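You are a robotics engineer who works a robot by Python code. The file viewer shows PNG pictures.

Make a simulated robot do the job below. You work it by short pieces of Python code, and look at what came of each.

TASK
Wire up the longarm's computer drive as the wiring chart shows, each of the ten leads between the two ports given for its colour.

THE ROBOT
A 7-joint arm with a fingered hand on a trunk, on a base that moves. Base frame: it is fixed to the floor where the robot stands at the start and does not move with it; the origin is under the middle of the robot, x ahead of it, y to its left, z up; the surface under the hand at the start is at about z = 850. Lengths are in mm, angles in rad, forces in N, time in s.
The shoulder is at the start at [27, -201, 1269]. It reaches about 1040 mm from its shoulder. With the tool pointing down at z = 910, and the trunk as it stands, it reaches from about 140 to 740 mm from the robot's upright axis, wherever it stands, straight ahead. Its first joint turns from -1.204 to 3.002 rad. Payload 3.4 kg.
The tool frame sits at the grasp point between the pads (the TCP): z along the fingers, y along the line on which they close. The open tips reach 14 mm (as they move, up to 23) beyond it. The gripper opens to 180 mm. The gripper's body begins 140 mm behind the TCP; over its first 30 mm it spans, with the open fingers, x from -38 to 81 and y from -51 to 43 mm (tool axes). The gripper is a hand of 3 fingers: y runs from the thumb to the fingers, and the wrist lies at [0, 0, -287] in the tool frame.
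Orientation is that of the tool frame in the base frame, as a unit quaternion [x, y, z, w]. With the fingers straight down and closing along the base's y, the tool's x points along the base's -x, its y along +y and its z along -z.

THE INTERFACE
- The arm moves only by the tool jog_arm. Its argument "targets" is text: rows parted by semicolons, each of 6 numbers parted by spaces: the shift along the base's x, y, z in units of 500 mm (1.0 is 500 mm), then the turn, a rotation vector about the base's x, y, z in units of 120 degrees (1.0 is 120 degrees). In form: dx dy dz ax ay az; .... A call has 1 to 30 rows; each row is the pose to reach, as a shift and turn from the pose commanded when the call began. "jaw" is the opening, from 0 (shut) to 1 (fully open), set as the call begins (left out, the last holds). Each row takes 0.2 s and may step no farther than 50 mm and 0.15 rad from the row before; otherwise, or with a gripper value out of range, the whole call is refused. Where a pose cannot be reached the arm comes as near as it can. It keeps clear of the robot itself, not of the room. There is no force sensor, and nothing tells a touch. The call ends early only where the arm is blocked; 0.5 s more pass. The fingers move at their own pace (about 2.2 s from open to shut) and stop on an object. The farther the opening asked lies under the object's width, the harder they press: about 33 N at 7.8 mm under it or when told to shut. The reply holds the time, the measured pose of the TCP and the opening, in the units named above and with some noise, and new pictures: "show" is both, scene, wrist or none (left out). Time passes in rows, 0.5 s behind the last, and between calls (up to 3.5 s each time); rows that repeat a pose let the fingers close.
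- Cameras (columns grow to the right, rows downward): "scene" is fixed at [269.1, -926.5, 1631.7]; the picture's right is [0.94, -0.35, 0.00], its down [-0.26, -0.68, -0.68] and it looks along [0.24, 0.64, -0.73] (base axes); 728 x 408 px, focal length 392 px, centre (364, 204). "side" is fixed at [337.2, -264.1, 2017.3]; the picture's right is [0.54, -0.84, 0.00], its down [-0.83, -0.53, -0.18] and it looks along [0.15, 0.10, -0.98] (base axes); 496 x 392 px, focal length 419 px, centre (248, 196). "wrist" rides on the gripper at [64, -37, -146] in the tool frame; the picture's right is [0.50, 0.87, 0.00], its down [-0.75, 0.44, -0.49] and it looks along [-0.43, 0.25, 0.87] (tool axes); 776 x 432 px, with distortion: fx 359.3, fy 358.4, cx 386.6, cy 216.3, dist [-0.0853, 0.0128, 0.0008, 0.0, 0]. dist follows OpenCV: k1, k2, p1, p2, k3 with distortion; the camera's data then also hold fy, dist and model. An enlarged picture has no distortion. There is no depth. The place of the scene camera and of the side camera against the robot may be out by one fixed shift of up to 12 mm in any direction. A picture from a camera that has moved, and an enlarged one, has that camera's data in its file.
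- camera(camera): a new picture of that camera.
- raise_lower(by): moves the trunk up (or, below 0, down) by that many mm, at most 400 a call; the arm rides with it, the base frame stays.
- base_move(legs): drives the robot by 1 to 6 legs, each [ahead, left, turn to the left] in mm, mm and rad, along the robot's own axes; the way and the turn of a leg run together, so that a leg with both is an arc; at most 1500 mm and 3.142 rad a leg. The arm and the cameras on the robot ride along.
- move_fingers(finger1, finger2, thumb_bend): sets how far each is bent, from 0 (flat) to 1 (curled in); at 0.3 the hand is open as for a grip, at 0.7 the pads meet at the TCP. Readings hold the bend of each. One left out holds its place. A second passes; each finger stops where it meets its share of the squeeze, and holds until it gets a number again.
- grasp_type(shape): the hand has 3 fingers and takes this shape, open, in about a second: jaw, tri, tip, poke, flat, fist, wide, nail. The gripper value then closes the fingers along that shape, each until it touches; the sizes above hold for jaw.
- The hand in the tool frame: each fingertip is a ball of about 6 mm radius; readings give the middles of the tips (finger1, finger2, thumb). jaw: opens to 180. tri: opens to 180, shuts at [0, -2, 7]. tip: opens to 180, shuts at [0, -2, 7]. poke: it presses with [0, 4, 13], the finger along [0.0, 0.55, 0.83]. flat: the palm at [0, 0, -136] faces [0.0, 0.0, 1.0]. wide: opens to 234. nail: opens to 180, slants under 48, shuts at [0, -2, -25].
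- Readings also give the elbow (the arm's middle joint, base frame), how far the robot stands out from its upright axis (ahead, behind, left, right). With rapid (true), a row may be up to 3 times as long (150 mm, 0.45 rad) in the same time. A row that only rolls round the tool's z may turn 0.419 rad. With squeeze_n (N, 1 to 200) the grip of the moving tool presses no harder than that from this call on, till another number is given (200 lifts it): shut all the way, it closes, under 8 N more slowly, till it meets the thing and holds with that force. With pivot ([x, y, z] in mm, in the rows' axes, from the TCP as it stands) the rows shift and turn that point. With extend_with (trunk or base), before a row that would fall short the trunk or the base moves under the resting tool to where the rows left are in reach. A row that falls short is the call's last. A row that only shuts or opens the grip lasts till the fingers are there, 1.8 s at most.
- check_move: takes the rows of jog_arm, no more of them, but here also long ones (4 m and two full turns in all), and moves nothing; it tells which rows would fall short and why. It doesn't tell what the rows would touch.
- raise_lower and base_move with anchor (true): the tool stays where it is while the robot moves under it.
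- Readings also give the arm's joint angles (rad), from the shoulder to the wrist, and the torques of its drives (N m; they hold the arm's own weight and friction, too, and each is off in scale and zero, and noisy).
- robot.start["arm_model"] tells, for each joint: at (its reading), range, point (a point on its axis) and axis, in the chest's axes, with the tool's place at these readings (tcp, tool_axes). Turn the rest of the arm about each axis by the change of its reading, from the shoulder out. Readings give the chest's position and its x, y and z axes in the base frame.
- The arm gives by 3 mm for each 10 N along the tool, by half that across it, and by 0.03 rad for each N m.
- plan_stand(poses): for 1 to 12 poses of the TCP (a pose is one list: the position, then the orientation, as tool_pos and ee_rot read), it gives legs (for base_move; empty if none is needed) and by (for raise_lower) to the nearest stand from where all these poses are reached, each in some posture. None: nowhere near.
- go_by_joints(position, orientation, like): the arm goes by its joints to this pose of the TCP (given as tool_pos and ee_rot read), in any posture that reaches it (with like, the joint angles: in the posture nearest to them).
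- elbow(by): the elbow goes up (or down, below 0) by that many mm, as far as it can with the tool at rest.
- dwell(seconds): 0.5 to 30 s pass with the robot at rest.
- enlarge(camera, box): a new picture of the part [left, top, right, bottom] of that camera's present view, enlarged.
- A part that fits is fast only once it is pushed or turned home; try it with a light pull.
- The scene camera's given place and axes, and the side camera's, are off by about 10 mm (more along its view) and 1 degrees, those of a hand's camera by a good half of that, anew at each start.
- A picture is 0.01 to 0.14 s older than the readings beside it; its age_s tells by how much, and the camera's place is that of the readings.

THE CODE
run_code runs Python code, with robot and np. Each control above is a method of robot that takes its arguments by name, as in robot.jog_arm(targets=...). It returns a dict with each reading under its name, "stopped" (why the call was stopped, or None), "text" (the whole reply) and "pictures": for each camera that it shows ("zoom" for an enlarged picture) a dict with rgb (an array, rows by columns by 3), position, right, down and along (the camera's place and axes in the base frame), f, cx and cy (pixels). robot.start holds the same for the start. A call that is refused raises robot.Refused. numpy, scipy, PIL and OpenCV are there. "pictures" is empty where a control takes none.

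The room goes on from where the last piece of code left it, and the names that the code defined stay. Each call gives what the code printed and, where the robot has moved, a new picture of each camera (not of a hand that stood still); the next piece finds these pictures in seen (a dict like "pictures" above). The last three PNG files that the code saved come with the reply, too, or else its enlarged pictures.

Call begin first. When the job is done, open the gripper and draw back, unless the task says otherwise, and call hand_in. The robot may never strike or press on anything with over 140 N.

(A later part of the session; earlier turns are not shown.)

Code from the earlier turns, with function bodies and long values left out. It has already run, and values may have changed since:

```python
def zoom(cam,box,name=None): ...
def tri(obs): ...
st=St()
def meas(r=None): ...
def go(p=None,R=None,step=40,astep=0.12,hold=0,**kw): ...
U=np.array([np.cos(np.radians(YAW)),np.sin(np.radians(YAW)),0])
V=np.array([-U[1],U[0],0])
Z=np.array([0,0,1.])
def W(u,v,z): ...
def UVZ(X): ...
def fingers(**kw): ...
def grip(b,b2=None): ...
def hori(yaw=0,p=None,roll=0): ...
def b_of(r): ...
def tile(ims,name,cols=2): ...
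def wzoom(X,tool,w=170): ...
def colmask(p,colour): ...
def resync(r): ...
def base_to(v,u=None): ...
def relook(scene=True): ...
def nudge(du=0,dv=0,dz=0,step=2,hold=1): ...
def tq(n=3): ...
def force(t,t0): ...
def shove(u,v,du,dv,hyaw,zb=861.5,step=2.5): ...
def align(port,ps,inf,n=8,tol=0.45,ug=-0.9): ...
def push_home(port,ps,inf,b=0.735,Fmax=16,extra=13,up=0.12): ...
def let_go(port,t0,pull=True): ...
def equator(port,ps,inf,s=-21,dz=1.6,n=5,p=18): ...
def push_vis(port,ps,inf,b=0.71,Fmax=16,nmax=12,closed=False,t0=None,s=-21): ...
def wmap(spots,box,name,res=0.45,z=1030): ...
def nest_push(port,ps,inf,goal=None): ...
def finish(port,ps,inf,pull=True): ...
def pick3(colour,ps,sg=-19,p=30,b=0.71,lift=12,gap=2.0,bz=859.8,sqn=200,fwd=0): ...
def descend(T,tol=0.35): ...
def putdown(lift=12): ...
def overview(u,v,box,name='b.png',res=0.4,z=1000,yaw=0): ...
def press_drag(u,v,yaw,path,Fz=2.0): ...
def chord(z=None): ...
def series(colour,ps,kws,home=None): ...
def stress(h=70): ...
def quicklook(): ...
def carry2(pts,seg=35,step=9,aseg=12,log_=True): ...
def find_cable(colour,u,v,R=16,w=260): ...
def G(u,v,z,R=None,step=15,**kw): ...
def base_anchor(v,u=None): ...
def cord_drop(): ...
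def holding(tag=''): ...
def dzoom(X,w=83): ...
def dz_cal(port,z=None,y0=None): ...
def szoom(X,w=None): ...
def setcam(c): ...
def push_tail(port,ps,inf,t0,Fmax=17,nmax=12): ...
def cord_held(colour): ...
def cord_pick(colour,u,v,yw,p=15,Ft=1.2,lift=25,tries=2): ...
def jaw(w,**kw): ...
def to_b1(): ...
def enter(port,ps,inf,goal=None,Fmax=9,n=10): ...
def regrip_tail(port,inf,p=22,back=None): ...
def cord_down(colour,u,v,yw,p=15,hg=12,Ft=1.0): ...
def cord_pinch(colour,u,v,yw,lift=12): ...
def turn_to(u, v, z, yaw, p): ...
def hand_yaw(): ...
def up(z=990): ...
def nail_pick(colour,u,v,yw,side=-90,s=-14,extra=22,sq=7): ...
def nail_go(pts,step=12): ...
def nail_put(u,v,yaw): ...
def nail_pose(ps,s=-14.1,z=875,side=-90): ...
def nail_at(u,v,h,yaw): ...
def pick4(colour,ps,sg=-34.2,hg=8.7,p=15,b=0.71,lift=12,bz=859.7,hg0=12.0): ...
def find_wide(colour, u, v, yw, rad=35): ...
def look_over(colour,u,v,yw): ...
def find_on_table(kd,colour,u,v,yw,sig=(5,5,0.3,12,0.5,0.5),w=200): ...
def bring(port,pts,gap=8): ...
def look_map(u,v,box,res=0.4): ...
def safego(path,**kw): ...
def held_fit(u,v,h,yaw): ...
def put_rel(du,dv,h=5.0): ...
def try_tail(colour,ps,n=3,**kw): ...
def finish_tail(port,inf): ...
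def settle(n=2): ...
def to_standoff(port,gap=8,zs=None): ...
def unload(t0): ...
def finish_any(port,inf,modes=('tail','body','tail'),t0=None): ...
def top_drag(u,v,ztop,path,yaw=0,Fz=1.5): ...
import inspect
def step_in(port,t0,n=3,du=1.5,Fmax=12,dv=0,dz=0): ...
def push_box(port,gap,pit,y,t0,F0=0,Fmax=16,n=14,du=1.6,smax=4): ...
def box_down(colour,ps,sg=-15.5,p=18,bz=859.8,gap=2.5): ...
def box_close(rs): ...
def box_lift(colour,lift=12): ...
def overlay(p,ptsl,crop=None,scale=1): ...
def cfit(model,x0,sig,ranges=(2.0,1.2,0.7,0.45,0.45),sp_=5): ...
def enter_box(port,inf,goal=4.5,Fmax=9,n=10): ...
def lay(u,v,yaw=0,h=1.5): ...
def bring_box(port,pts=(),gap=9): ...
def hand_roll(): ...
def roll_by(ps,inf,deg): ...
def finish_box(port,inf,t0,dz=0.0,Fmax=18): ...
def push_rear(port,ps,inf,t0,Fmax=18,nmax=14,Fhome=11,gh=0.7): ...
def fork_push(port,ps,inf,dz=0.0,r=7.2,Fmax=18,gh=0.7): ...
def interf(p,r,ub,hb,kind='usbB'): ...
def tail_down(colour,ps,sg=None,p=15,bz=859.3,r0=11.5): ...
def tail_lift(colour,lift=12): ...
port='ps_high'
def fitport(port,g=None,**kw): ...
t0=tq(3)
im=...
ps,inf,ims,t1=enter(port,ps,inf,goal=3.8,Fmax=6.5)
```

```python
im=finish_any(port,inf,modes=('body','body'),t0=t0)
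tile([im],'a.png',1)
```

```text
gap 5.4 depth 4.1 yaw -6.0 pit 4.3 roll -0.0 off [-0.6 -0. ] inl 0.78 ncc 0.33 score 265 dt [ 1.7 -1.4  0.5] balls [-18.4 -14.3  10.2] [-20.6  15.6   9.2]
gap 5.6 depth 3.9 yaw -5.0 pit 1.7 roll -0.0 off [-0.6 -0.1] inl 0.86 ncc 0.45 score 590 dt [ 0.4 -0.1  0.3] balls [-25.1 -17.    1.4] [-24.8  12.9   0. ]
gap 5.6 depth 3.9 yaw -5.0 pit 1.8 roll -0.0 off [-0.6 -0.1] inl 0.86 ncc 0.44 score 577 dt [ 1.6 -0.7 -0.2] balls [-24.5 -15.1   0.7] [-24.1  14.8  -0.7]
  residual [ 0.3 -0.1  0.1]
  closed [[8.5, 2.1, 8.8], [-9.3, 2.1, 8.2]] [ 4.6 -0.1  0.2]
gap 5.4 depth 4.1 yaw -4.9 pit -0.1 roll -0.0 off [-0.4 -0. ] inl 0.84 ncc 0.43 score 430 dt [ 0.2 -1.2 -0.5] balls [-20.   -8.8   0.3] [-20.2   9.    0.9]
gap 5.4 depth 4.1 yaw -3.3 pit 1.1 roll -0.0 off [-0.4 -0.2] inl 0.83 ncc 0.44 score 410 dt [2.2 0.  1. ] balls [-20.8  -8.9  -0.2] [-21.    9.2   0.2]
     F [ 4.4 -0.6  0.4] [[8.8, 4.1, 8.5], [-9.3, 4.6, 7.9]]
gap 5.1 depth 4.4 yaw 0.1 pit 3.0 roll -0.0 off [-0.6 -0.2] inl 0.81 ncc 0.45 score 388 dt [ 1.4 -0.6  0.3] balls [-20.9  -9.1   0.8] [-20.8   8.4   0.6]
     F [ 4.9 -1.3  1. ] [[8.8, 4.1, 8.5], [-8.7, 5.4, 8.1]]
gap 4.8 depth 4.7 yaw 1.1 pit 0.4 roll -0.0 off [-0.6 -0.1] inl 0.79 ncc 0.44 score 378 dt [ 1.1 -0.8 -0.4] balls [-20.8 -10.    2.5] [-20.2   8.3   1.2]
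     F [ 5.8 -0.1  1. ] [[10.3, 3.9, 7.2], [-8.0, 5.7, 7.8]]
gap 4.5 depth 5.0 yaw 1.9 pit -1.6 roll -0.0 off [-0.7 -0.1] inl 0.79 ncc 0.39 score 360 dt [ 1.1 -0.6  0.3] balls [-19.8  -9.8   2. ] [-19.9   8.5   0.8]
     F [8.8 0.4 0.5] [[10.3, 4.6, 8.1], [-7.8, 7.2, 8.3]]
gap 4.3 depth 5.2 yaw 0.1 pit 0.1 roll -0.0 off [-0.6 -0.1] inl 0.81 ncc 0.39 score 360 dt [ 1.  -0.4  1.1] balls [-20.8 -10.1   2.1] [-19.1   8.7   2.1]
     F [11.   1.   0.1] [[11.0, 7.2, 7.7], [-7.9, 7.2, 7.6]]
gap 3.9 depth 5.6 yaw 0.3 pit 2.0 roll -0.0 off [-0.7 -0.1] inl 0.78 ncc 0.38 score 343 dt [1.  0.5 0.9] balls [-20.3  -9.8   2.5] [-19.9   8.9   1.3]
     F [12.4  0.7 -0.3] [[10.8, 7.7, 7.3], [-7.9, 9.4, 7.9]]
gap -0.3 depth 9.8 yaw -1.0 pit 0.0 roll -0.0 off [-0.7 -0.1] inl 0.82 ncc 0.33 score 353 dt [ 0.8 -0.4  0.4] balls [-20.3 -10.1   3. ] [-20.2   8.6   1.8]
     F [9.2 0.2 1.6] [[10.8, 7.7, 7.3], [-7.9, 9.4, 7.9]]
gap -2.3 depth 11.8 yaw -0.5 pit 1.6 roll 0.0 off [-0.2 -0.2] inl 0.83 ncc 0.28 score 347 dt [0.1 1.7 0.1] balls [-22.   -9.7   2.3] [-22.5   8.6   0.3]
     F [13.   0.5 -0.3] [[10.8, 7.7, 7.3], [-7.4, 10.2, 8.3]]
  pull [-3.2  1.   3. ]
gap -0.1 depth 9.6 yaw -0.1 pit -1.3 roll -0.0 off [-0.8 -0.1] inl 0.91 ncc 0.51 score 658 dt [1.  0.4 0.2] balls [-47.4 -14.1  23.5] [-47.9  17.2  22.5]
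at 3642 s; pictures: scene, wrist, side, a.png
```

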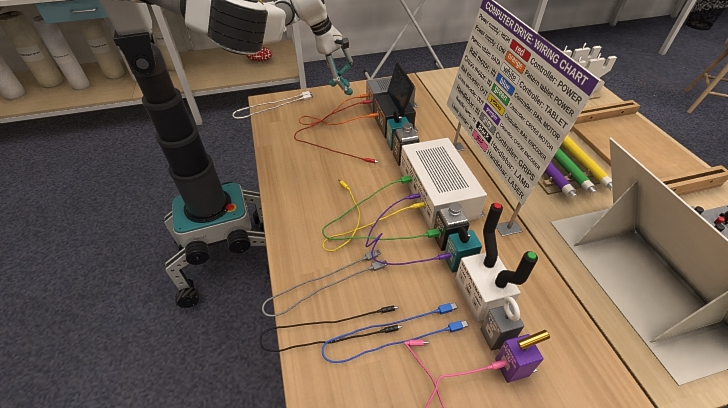

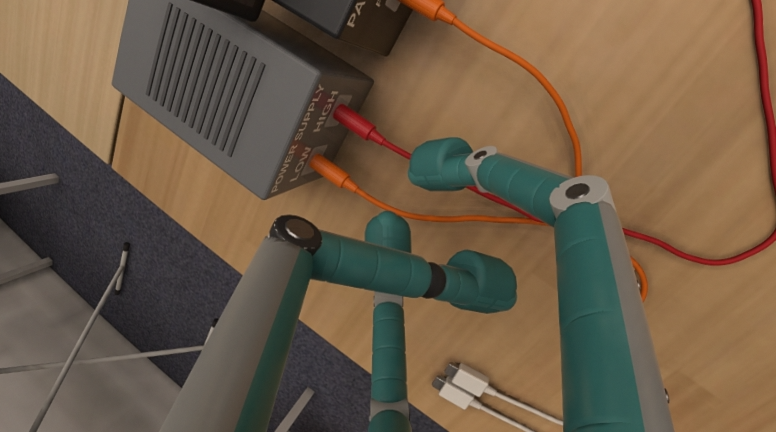

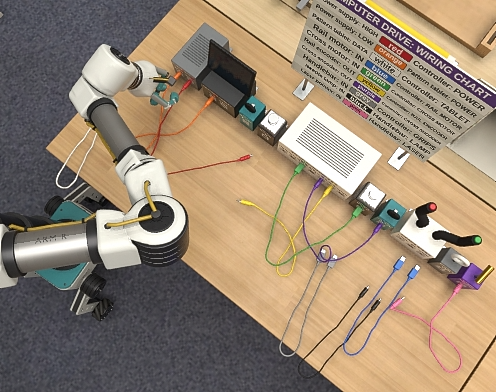

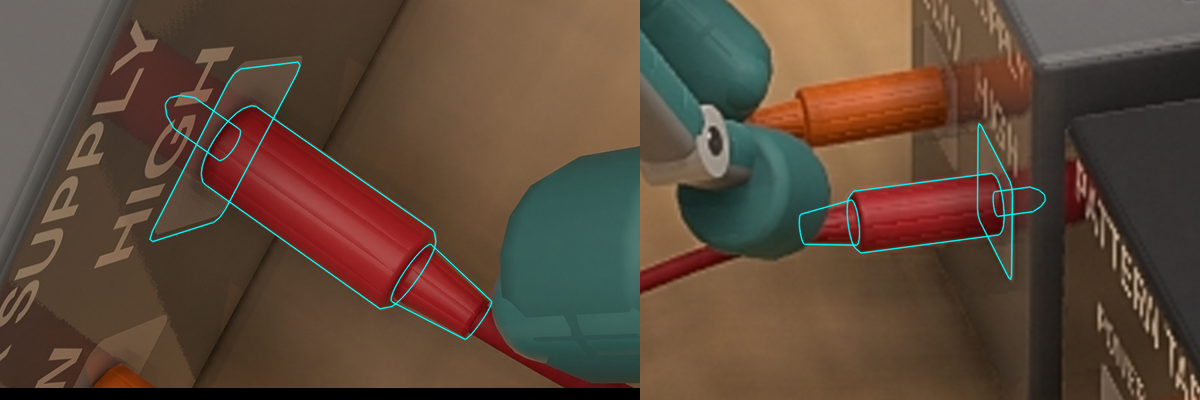

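```python
up(); base_to(420,-730); st.kb=None
overview(-260,315,(-120,-460,400,200),z=960,res=0.3,yaw=-5)
```

```text
(u, v, du, dv, hyaw, zb=861.5, step=2.5)
base None [6.2, 488.0, -0.008] (array([-723.52,  418.22]), -0.008) tool [-114.58  266.84  992.5 ]
at 3650 s; pictures: scene, wrist, side, b.png
```

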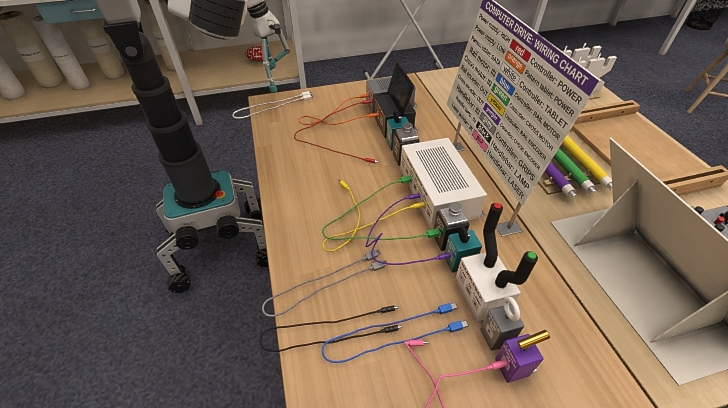

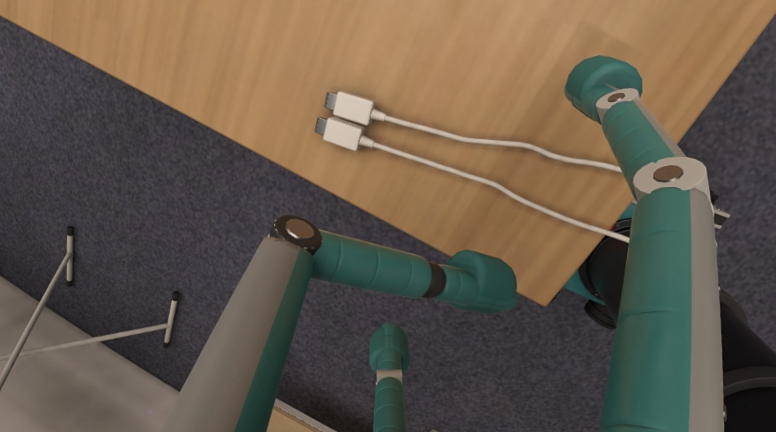

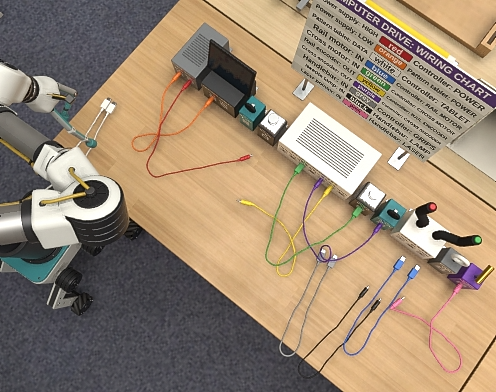

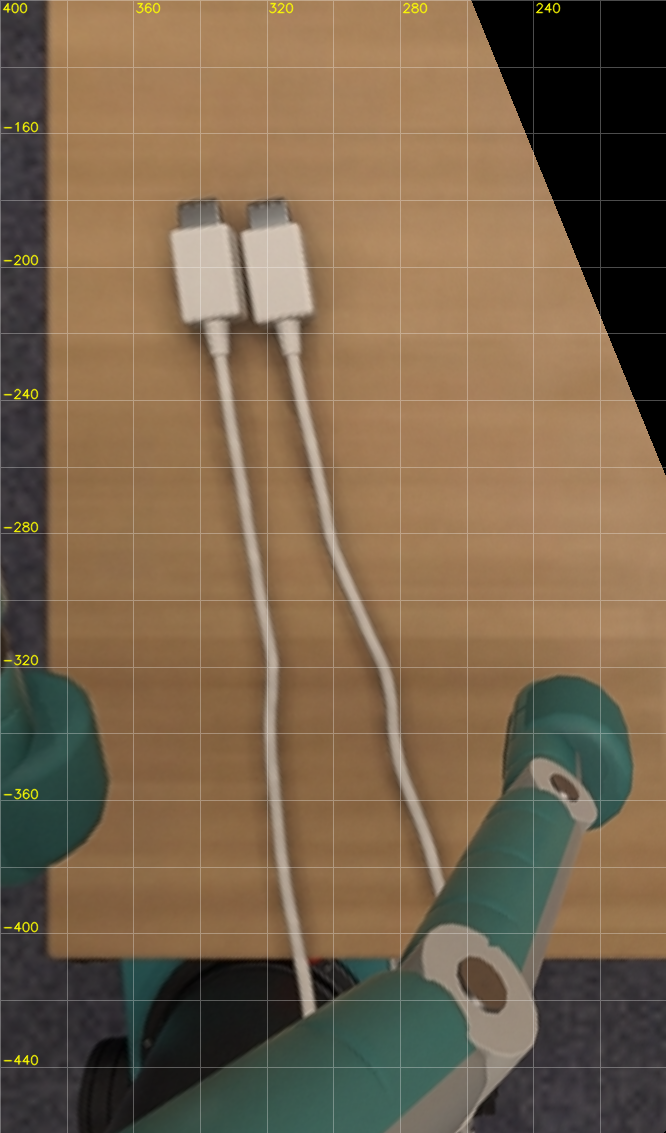

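```python
im=top_drag(-201,315,861,[(-198,300),(-192,280),(-184,262)],yaw=5,Fz=2.2)
go(st.p+Z*30,step=10); fingers(finger1=0.35,finger2=0.35)
look_map(-220,290,(-120,-340,400,200),res=0.3)
tile([im],'a.png',1)
```

```text
pressed: ball z 869.7 [ 0.1  0.5 -3.2]
   [-0.1  0.9 -1.6]
   [ 1.4  0.4 -1.8]
   [-0.1 -0.3 -0. ]
at 3673 s; pictures: scene, wrist, side, b.png, a.png
```

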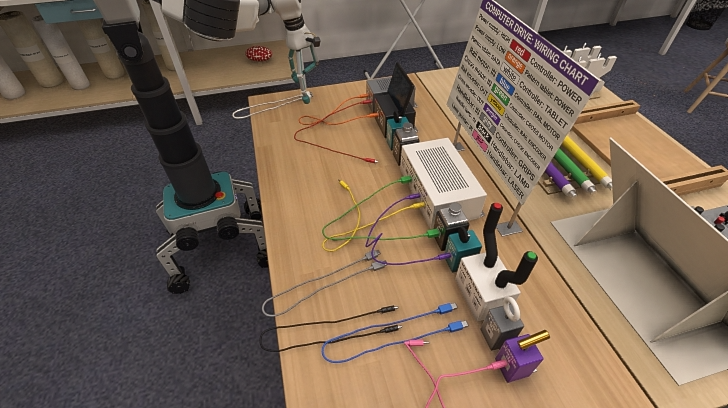

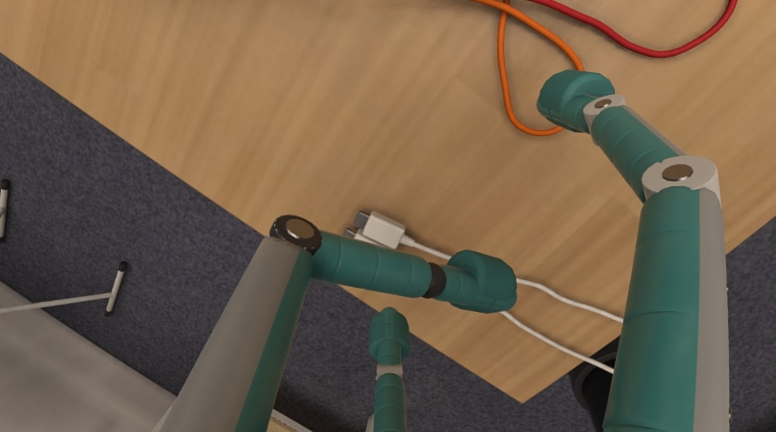

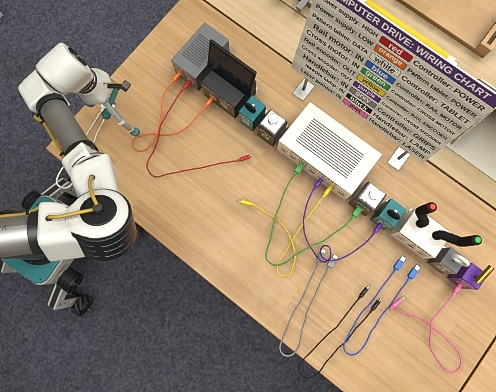

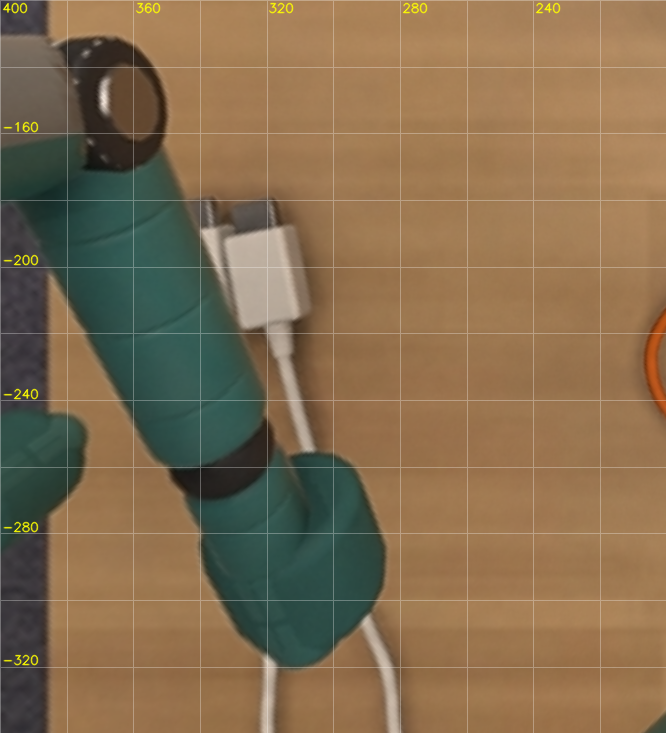

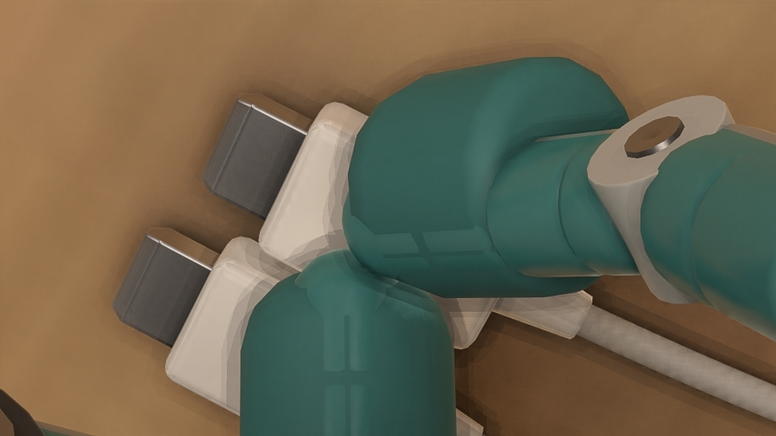

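```python
up(960); base_to(420,-770); st.kb=None
go(W(-290,285,930),hori(18,15),step=20)
t=wzoom(W(-290,300,853),meas(),260); m=colmask(t,'white'); tile([t,(m[...,None]*np.array([255,255,255])).astype(np.uint8)],'a.png',2)
```

```text
base None [-40.6, 496.7, -0.005] (array([-770.95,  422.23]), -0.005) tool [-227.76  271.12  959.3 ]
at 3678 s; pictures: scene, wrist, side, a.png
```

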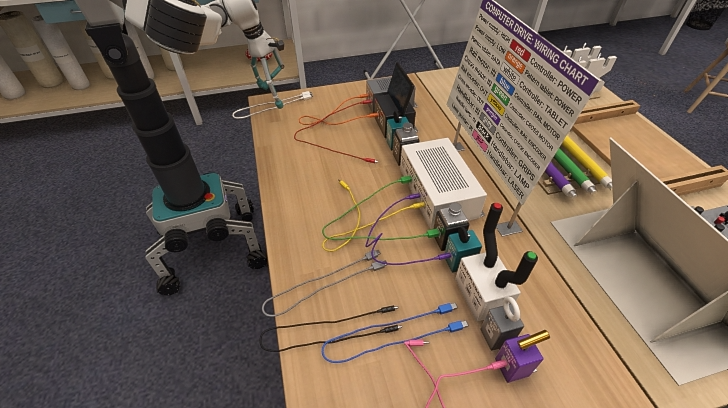

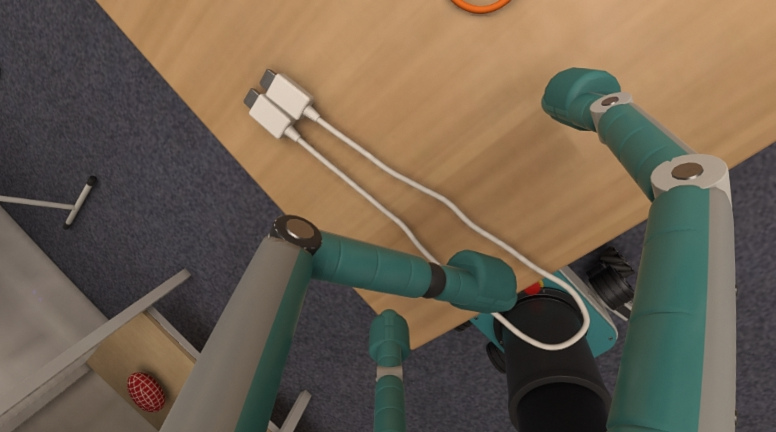

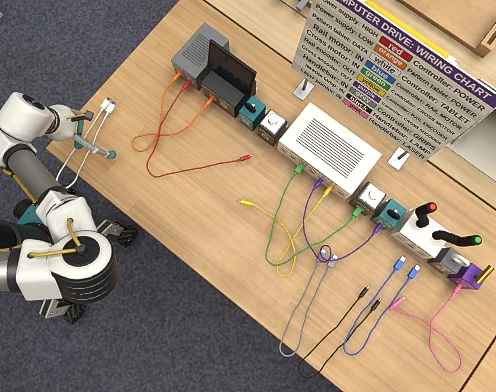

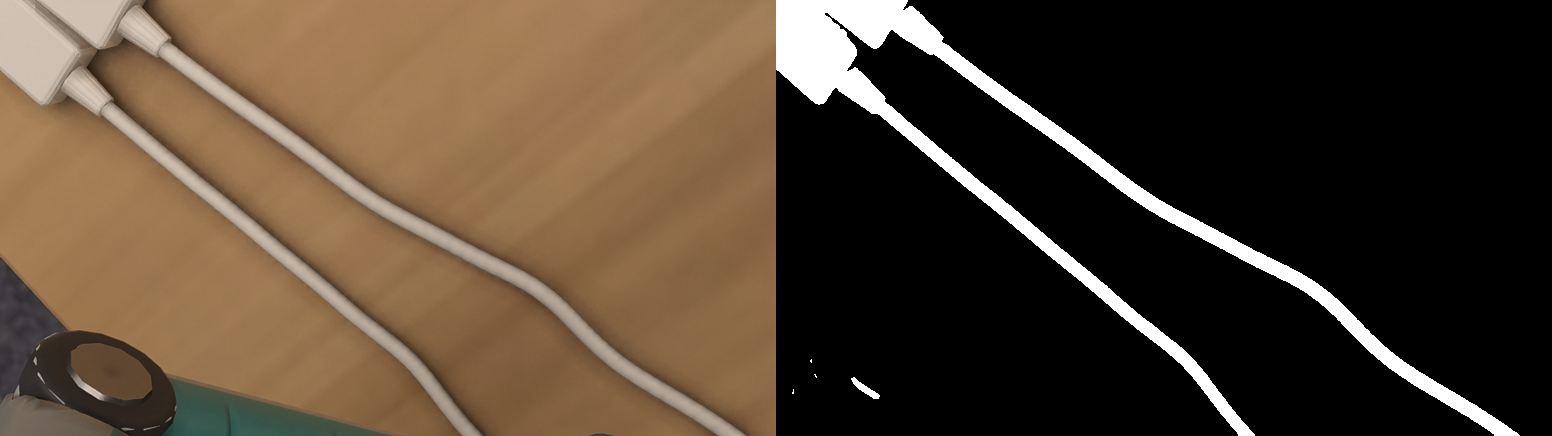

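```python
c,y2=cord_pinch('white',-296,294,22,lift=6)
a=zoom('wrist',[300,135,480,236]); q=UVZ(st.p)
go(st.p+U*12-V*45,step=8); b=robot.camera(camera='wrist')['pictures']['wrist']
go(st.p+U*14-V*45,hori(0,15),step=8)
tile([a,b],'a.png',2)
```

```text
cable at [-296.5  295.3] yaw 23 width 3.3
down: ball z 859.5 [ 0.8  0.8 -2.4] err [-0.3  0.8]
closed [[1.1, -2.5, 5.2], [-7.0, 2.7, 7.8]] [[0.9, -2.8, 4.4], [-7.0, 2.7, 7.8]]
at 3695 s; pictures: scene, wrist, side, a.png
```

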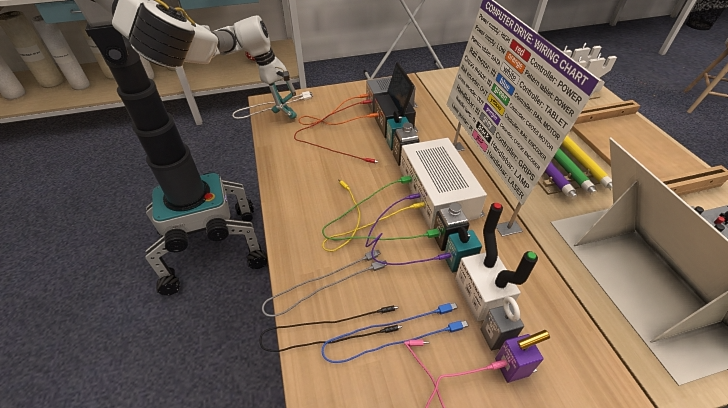

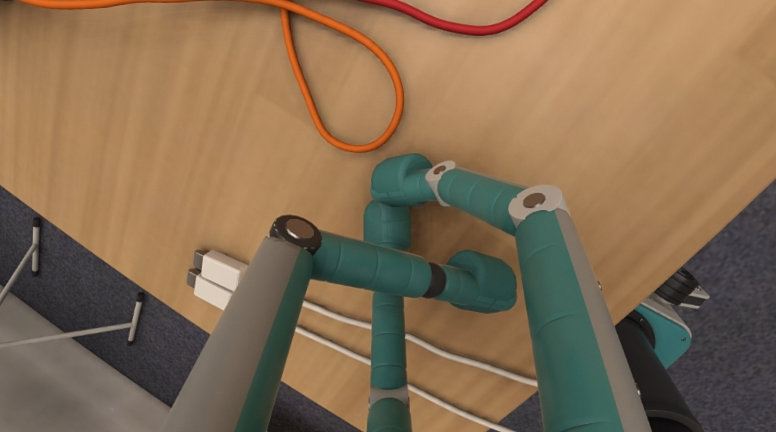

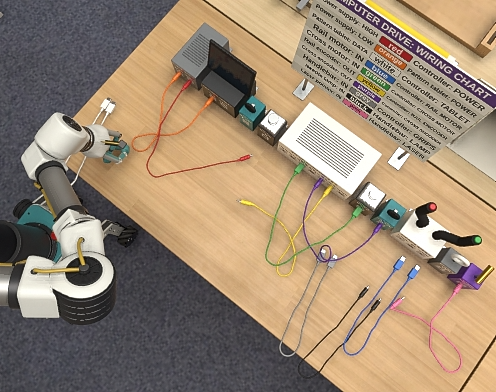

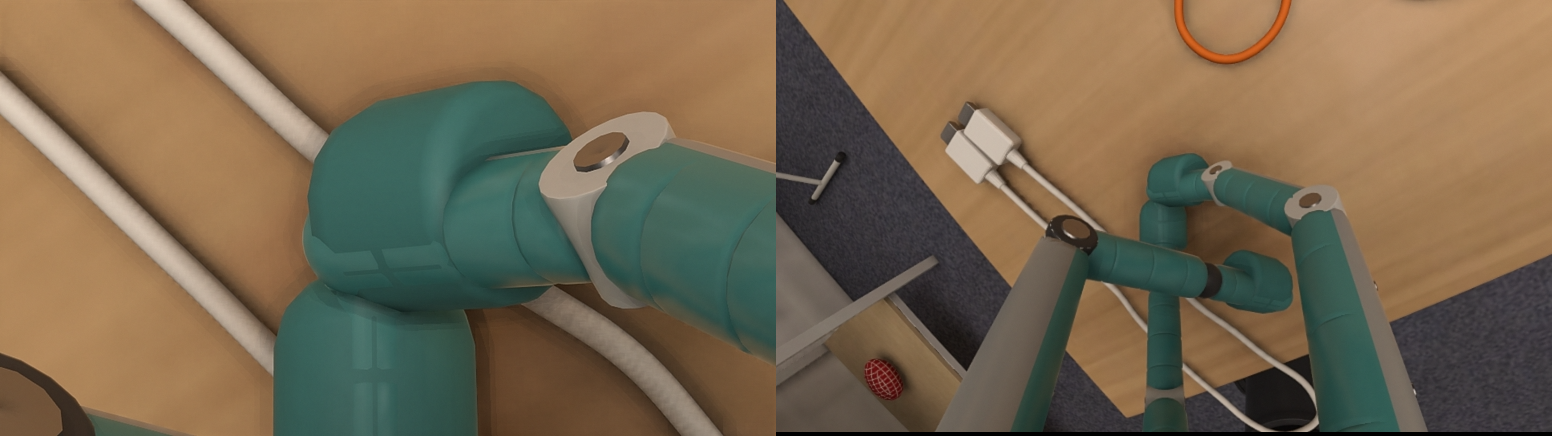

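```python
grip(b_of(22)); go(st.p+Z*50,step=15); base_to(420,-730); st.kb=None
r=shove(-165,317,-48,-9,8,zb=860.3,step=3)
up(940); go(W(-235,315,950),hori(0,15),step=20); fingers(finger1=0.35,finger2=0.35)
look_map(-220,310,(-140,-340,400,240),res=0.3)
```

```text
base None [0.2, 490.6, -0.001] (array([-729.75,  420.21]), -0.001) tool [-225.51  204.22  921.7 ]
at 3716 s; pictures: scene, wrist, side, b.png
```

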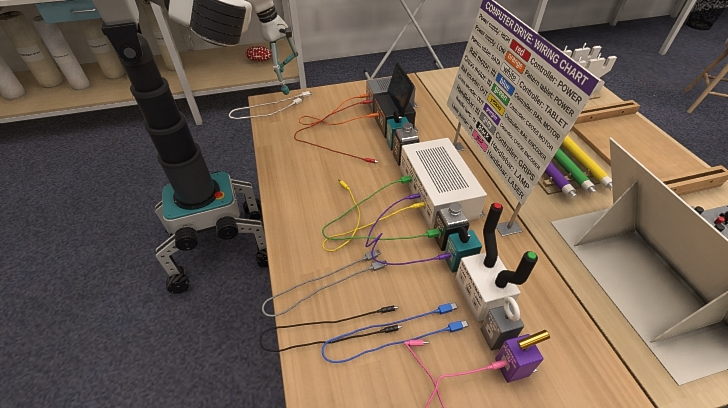

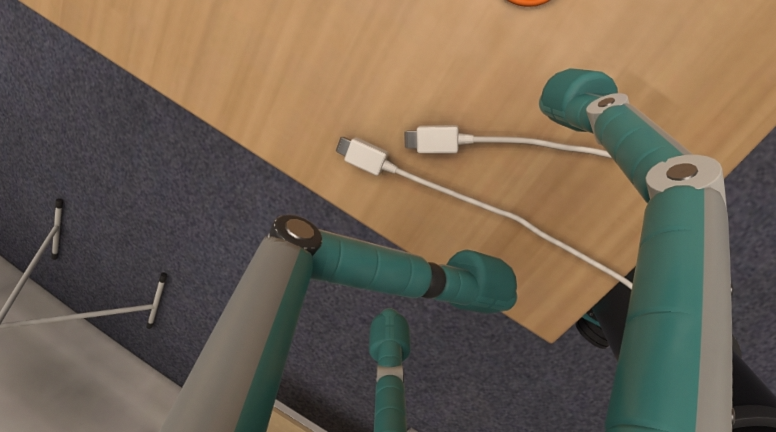

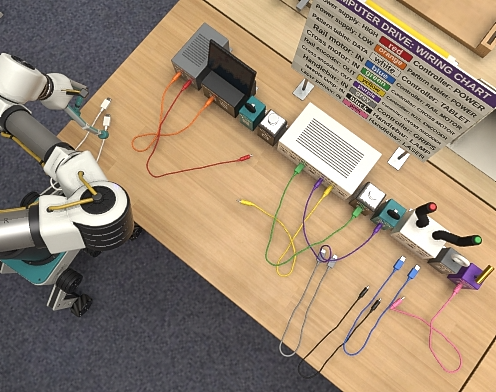

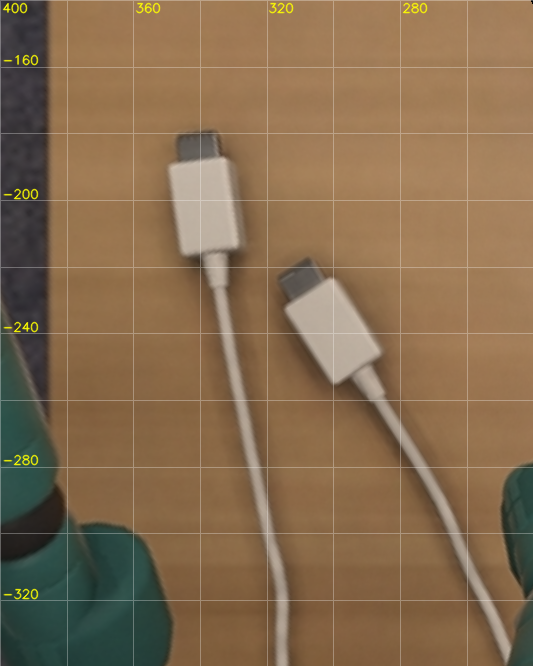

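```python
ok=nail_pick('white',-188,340,8,side=-90,s=-12.5,extra=18)
tile(st.dbg,'a.png',3)
```

```text
white at [-189.3  340.8  855.6] yaw 8.1 inl 0.92 score 410
nail down 856.2 [-0.5  0.4 -1.7] shut [[10.8, 8.6, -26.1], [-13.4, 8.0, -26.3], [0.1, -18.4, -26.0]] lifted [[11.8, 8.0, -25.9], [-12.5, 8.1, -24.8], [0.1, -18.4, -26.0]] 20.9
at 3744 s; pictures: scene, wrist, side
```

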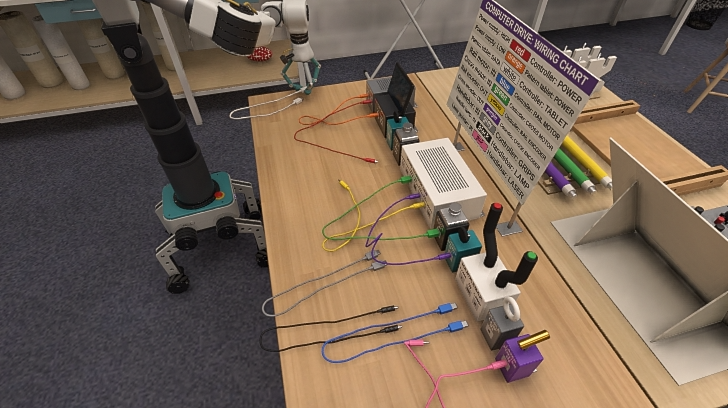

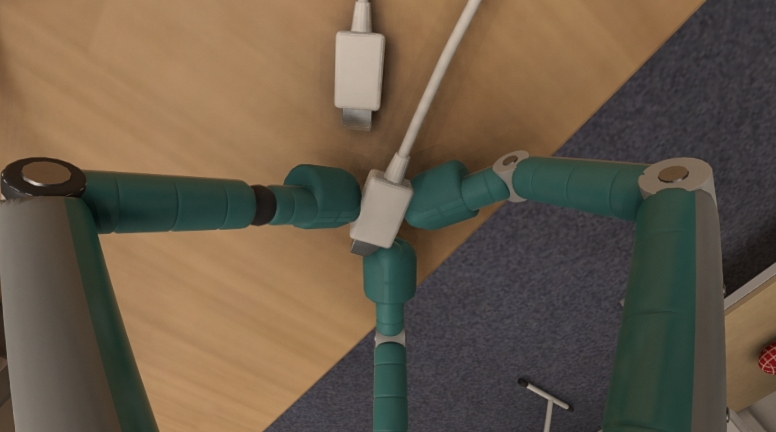

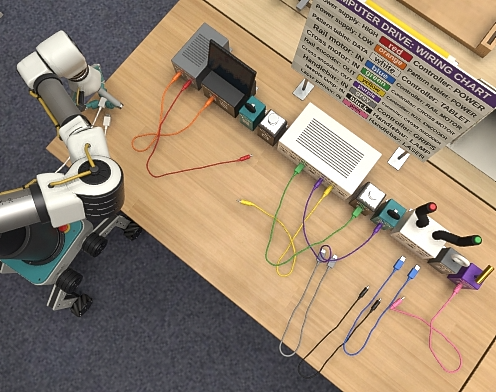

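```python
G(-200,315,1000,step=12); G(-205,290,1150,step=15); print(st.last['width'])
r=robot.raise_lower(by=125); resync(r); print(UVZ(st.p),st.last['width'])
G(-205,280,1400,step=12); print(st.last['width'],st.last['fingertips'])
```

```text
[-202.  316. 1002.] elbow [304.3, 36.2, 1311.6] j [ 1.35  0.8  -1.52  2.04  1.38 -1.54 -0.38] [[12.4, 8.5, -24.6], [-12.5, 8.1, -24.8]] None
[-206.  293. 1154.] elbow [298.5, 22.2, 1372.8] j [ 1.55  0.85 -1.35  2.08  1.66 -1.76 -0.39] [[12.4, 8.5, -24.6], [-12.5, 8.1, -24.8]] None
20.9
[-205.53  292.03 1212.8 ] 21.1
[-206.  280. 1401.] elbow [279.5, 39.9, 1568.3] j [ 2.02  0.79 -1.46  1.85  2.02 -1.89 -0.47] [[12.4, 8.5, -24.6], [-12.5, 8.1, -24.8]] None
21.1 [[12.4, 8.5, -24.6], [-12.5, 8.1, -24.8], [0.5, -17.8, -24.9]]
at 3756 s; pictures: scene, wrist, side
```

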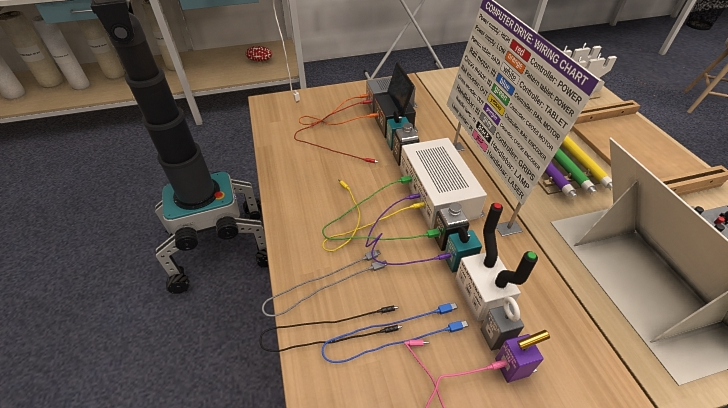

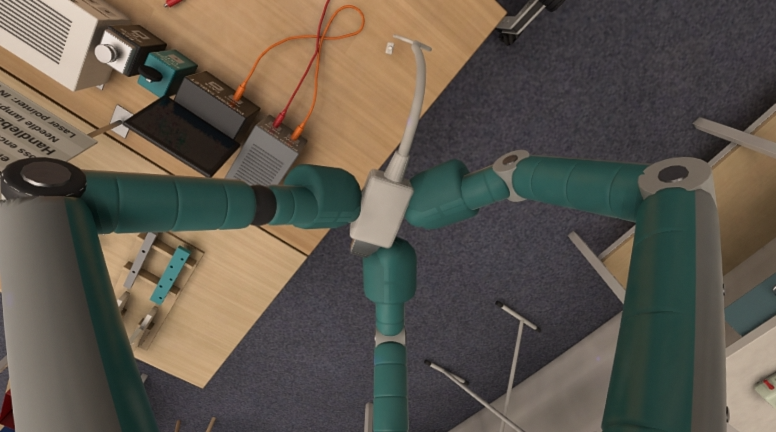

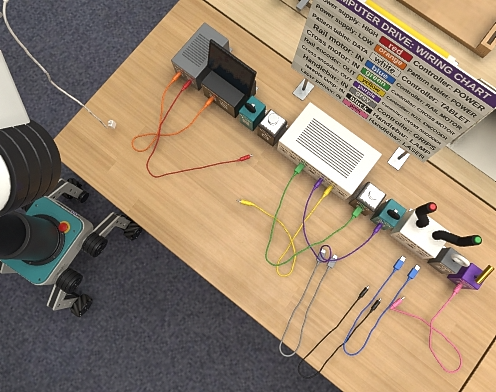

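```python
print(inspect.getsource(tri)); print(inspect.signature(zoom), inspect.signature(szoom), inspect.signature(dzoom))
st.last=robot.dwell(seconds=2)
a=zoom('scene',[266,70,326,110]); b=zoom('side',[85,100,140,145]); tile([a,b],'a.png',2)
```

```text
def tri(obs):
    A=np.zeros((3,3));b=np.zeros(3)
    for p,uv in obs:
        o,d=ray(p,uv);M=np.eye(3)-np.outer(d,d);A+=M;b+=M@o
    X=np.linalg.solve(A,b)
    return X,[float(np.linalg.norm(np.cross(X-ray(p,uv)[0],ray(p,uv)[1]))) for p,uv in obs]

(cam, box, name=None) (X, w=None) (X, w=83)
at 3763 s; pictures: scene, wrist, side, a.png
```

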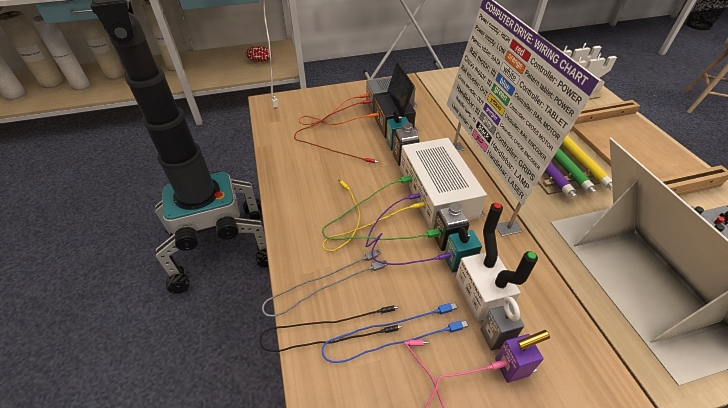

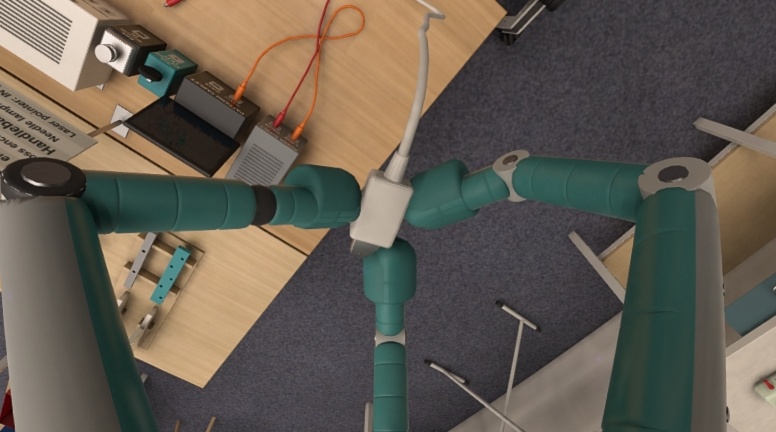

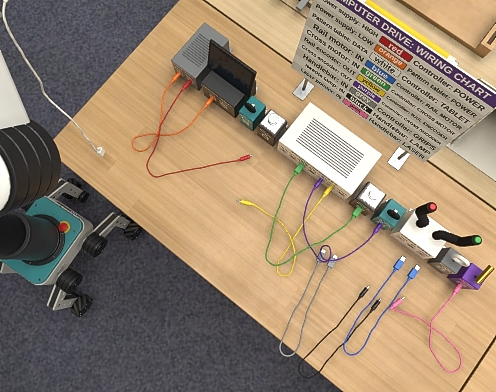

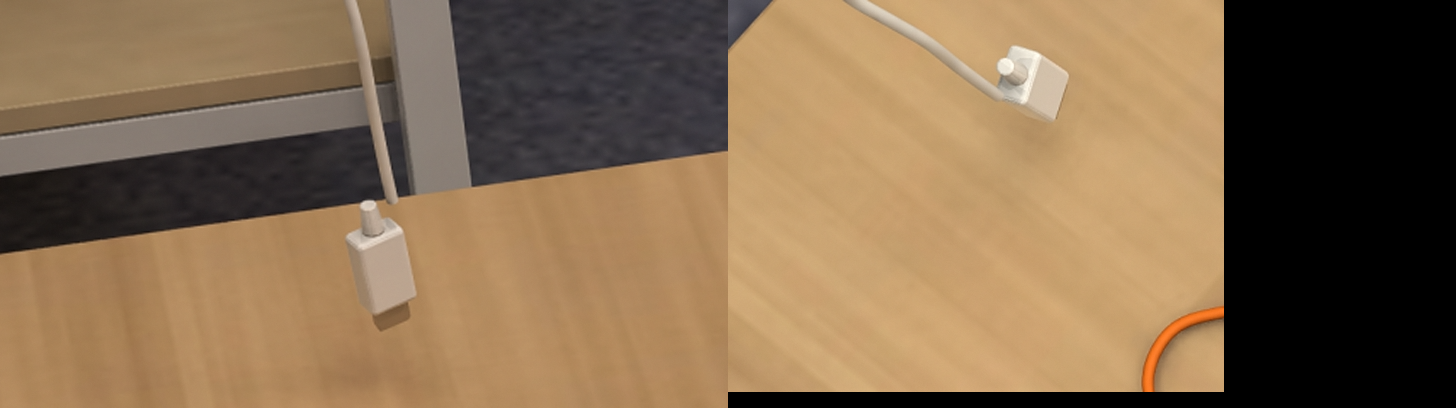

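```python
G(-205,270,1435,step=8)
for k in range(3):
    st.last=robot.dwell(seconds=6)
o=[]
for k in range(3):
    o.append(zoom('scene',[255,55,330,115])); st.last=robot.dwell(seconds=0.5)
tile(o,'a.png',2)
```

```text
[-205.  269. 1436.] elbow [264.3, 42.5, 1607.5] j [ 2.19  0.78 -1.6   1.78  2.1  -1.86 -0.54] [[12.4, 8.5, -24.6], [-12.5, 8.1, -24.8]] None
at 3791 s; pictures: scene, wrist, side, a.png
```

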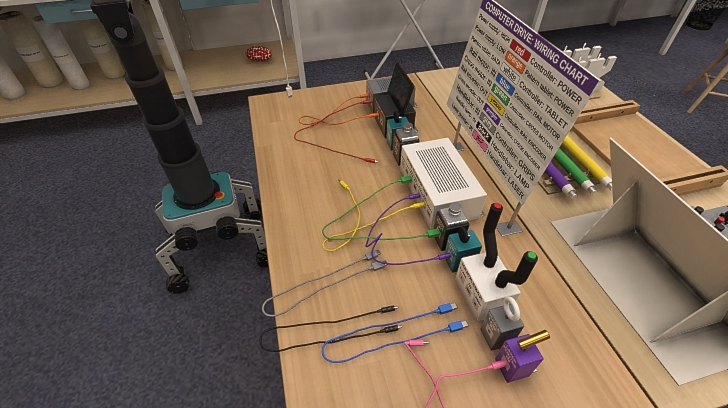

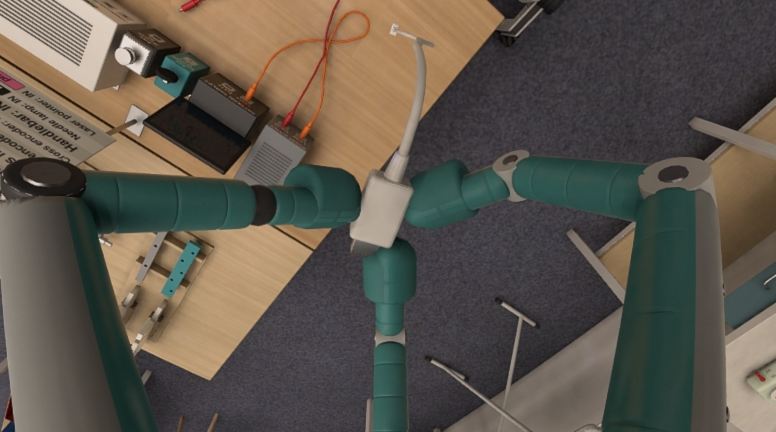

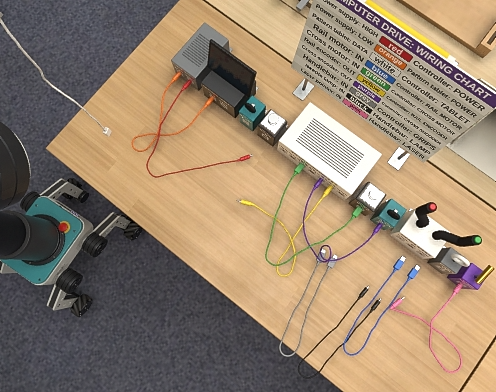

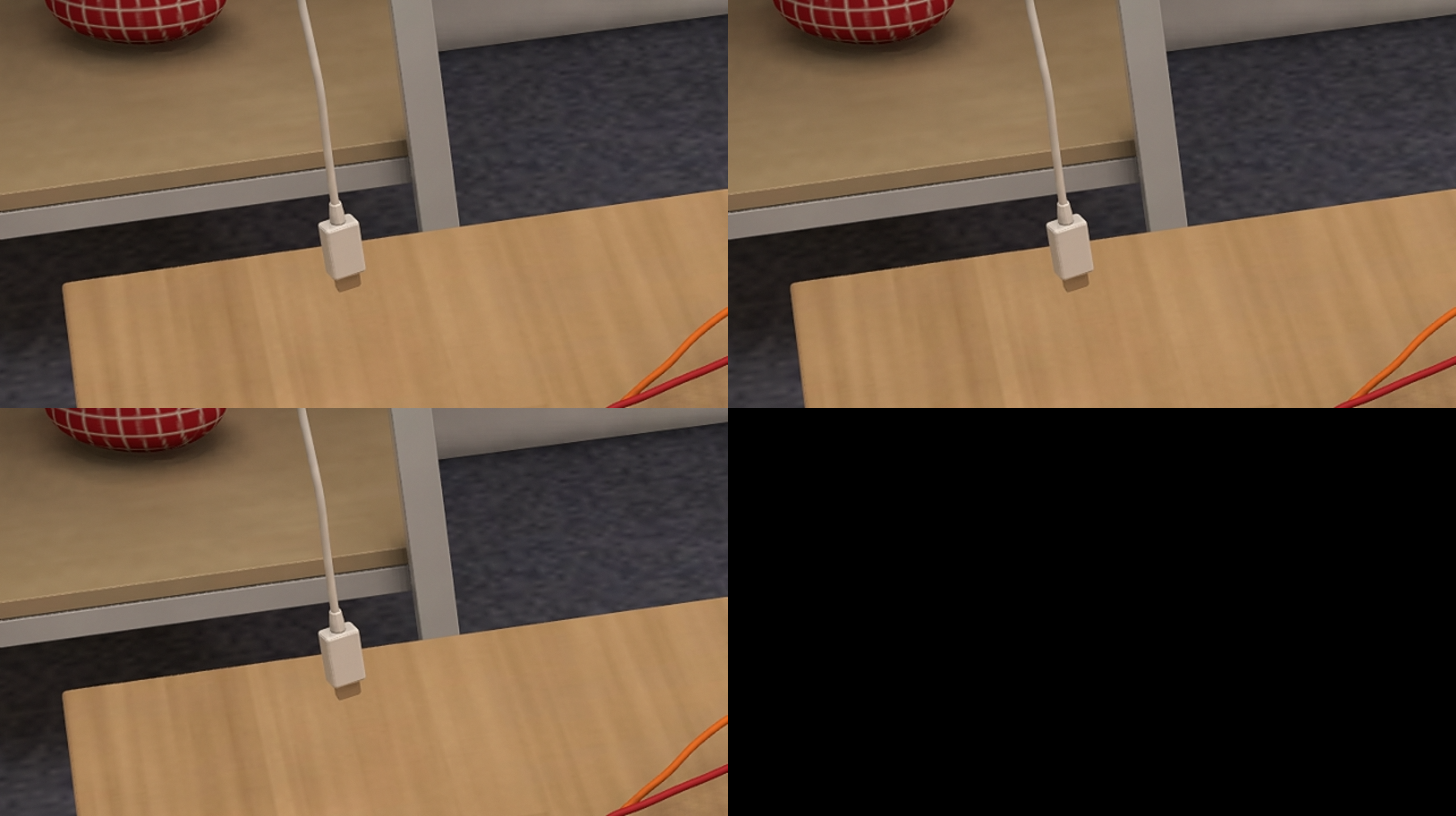

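```python
X,e=tri([(seen['scene'],(290,90.5)),(seen['side'],(105,131.5))]); print(UVZ(X),e,UVZ(st.p))
base_to(150,-730); st.kb=None
st.last=robot.dwell(seconds=10)
a=robot.camera(camera='scene')['pictures']['scene'];b=robot.camera(camera='side')['pictures']['side']
```

```text
[-259.87  242.77  931.87] [3.896855310949416, 3.8968553109493733] [-205.  270. 1435.]
base None [-25.9, 223.0, -0.016] (array([-729.15,  151.34]), -0.016) tool [-206.41  -17.38 1434.8 ]
at 3805 s; pictures: scene, wrist, side
```

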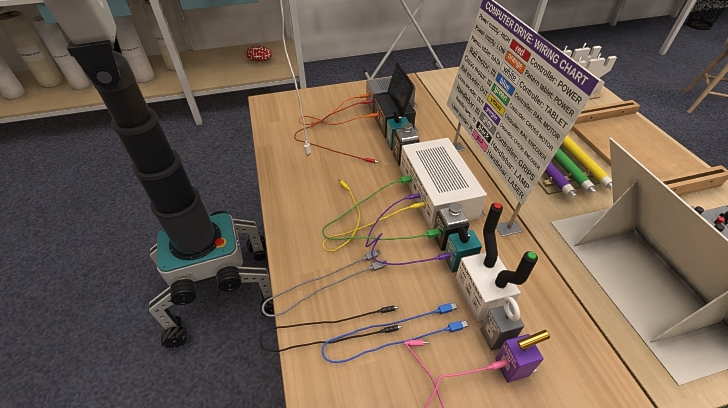

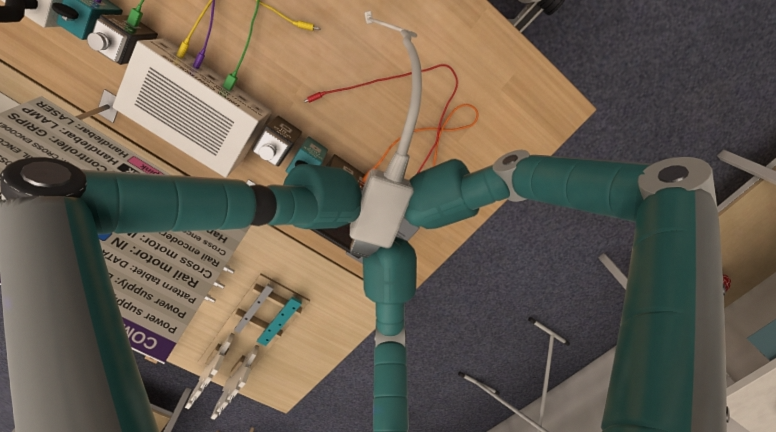

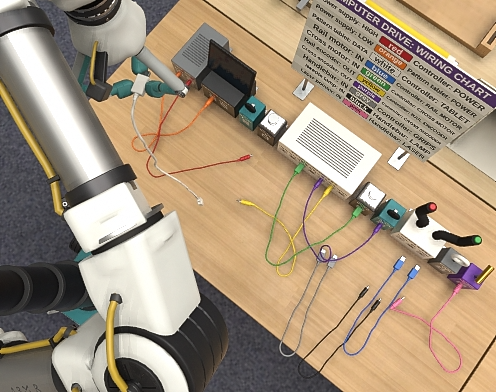

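```python
print({k:st.last[k] for k in st.last if 'chest' in k or 'trunk' in k}); print({k:robot.start[k] for k in robot.start if 'chest' in k or 'trunk' in k})
base_anchor(110,-755)
G(-60,72,1420,step=7); st.last=robot.dwell(seconds=8)
G(-60,72,1385,step=5); a=zoom('scene',[320,105,400,165])
G(-75,66,1362,step=4); b=zoom('scene',[320,105,400,165])
G(-115,52,1325,step=5); c=zoom('scene',[320,105,400,165])
tile([a,b,c],'a.png',2)
```

```text
{'trunk travel left (down, up)': [-542.0, 0.0], 'chest position': [-22.2, 222.0, 1436.2], 'chest axes': [[0.9999, -0.0106, -0.0017], [0.0106, 0.9999, 0.0007], [0.0017, -0.0007, 1.0]]}
{'trunk travel left (down, up)': [-375.0, 167.0], 'chest position': [10.8, -2.3, 1268.6], 'chest axes': [[0.9996, 0.0001, -0.0273], [0.0, 1.0, 0.0021], [0.0273, -0.0021, 0.9996]]}
base None (array([-750.61,  110.61]), -0.006) tool [-206.   -3. 1436.] [233.1, -227.3, 1613.3]
[ -61.   71. 1419.] elbow [308.5, -70.1, 1601.8] j [ 2.04  0.23 -1.69  0.92  1.94 -1.84 -0.89] [[12.4, 8.5, -24.6], [-12.5, 8.1, -24.8]] None
[ -61.   71. 1385.] elbow [310.9, -86.4, 1590.8] j [ 2.    0.28 -1.69  1.03  1.92 -1.79 -0.84] [[11.7, 7.0, -25.0], [-13.8, 7.2, -25.4]] None
[ -76.   64. 1363.] elbow [302.6, -116.1, 1585.6] j [ 1.99  0.35 -1.71  1.19  1.94 -1.74 -0.77] [[11.7, 7.0, -25.0], [-13.8, 7.2, -25.4]] None
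[-116.   51. 1323.] elbow [291.6, -167.6, 1575.6] j [ 1.99  0.49 -1.74  1.48  1.93 -1.65 -0.64] [[11.7, 7.0, -25.0], [-13.8, 7.2, -25.4]] None
at 3834 s; pictures: scene, wrist, side, a.png
```

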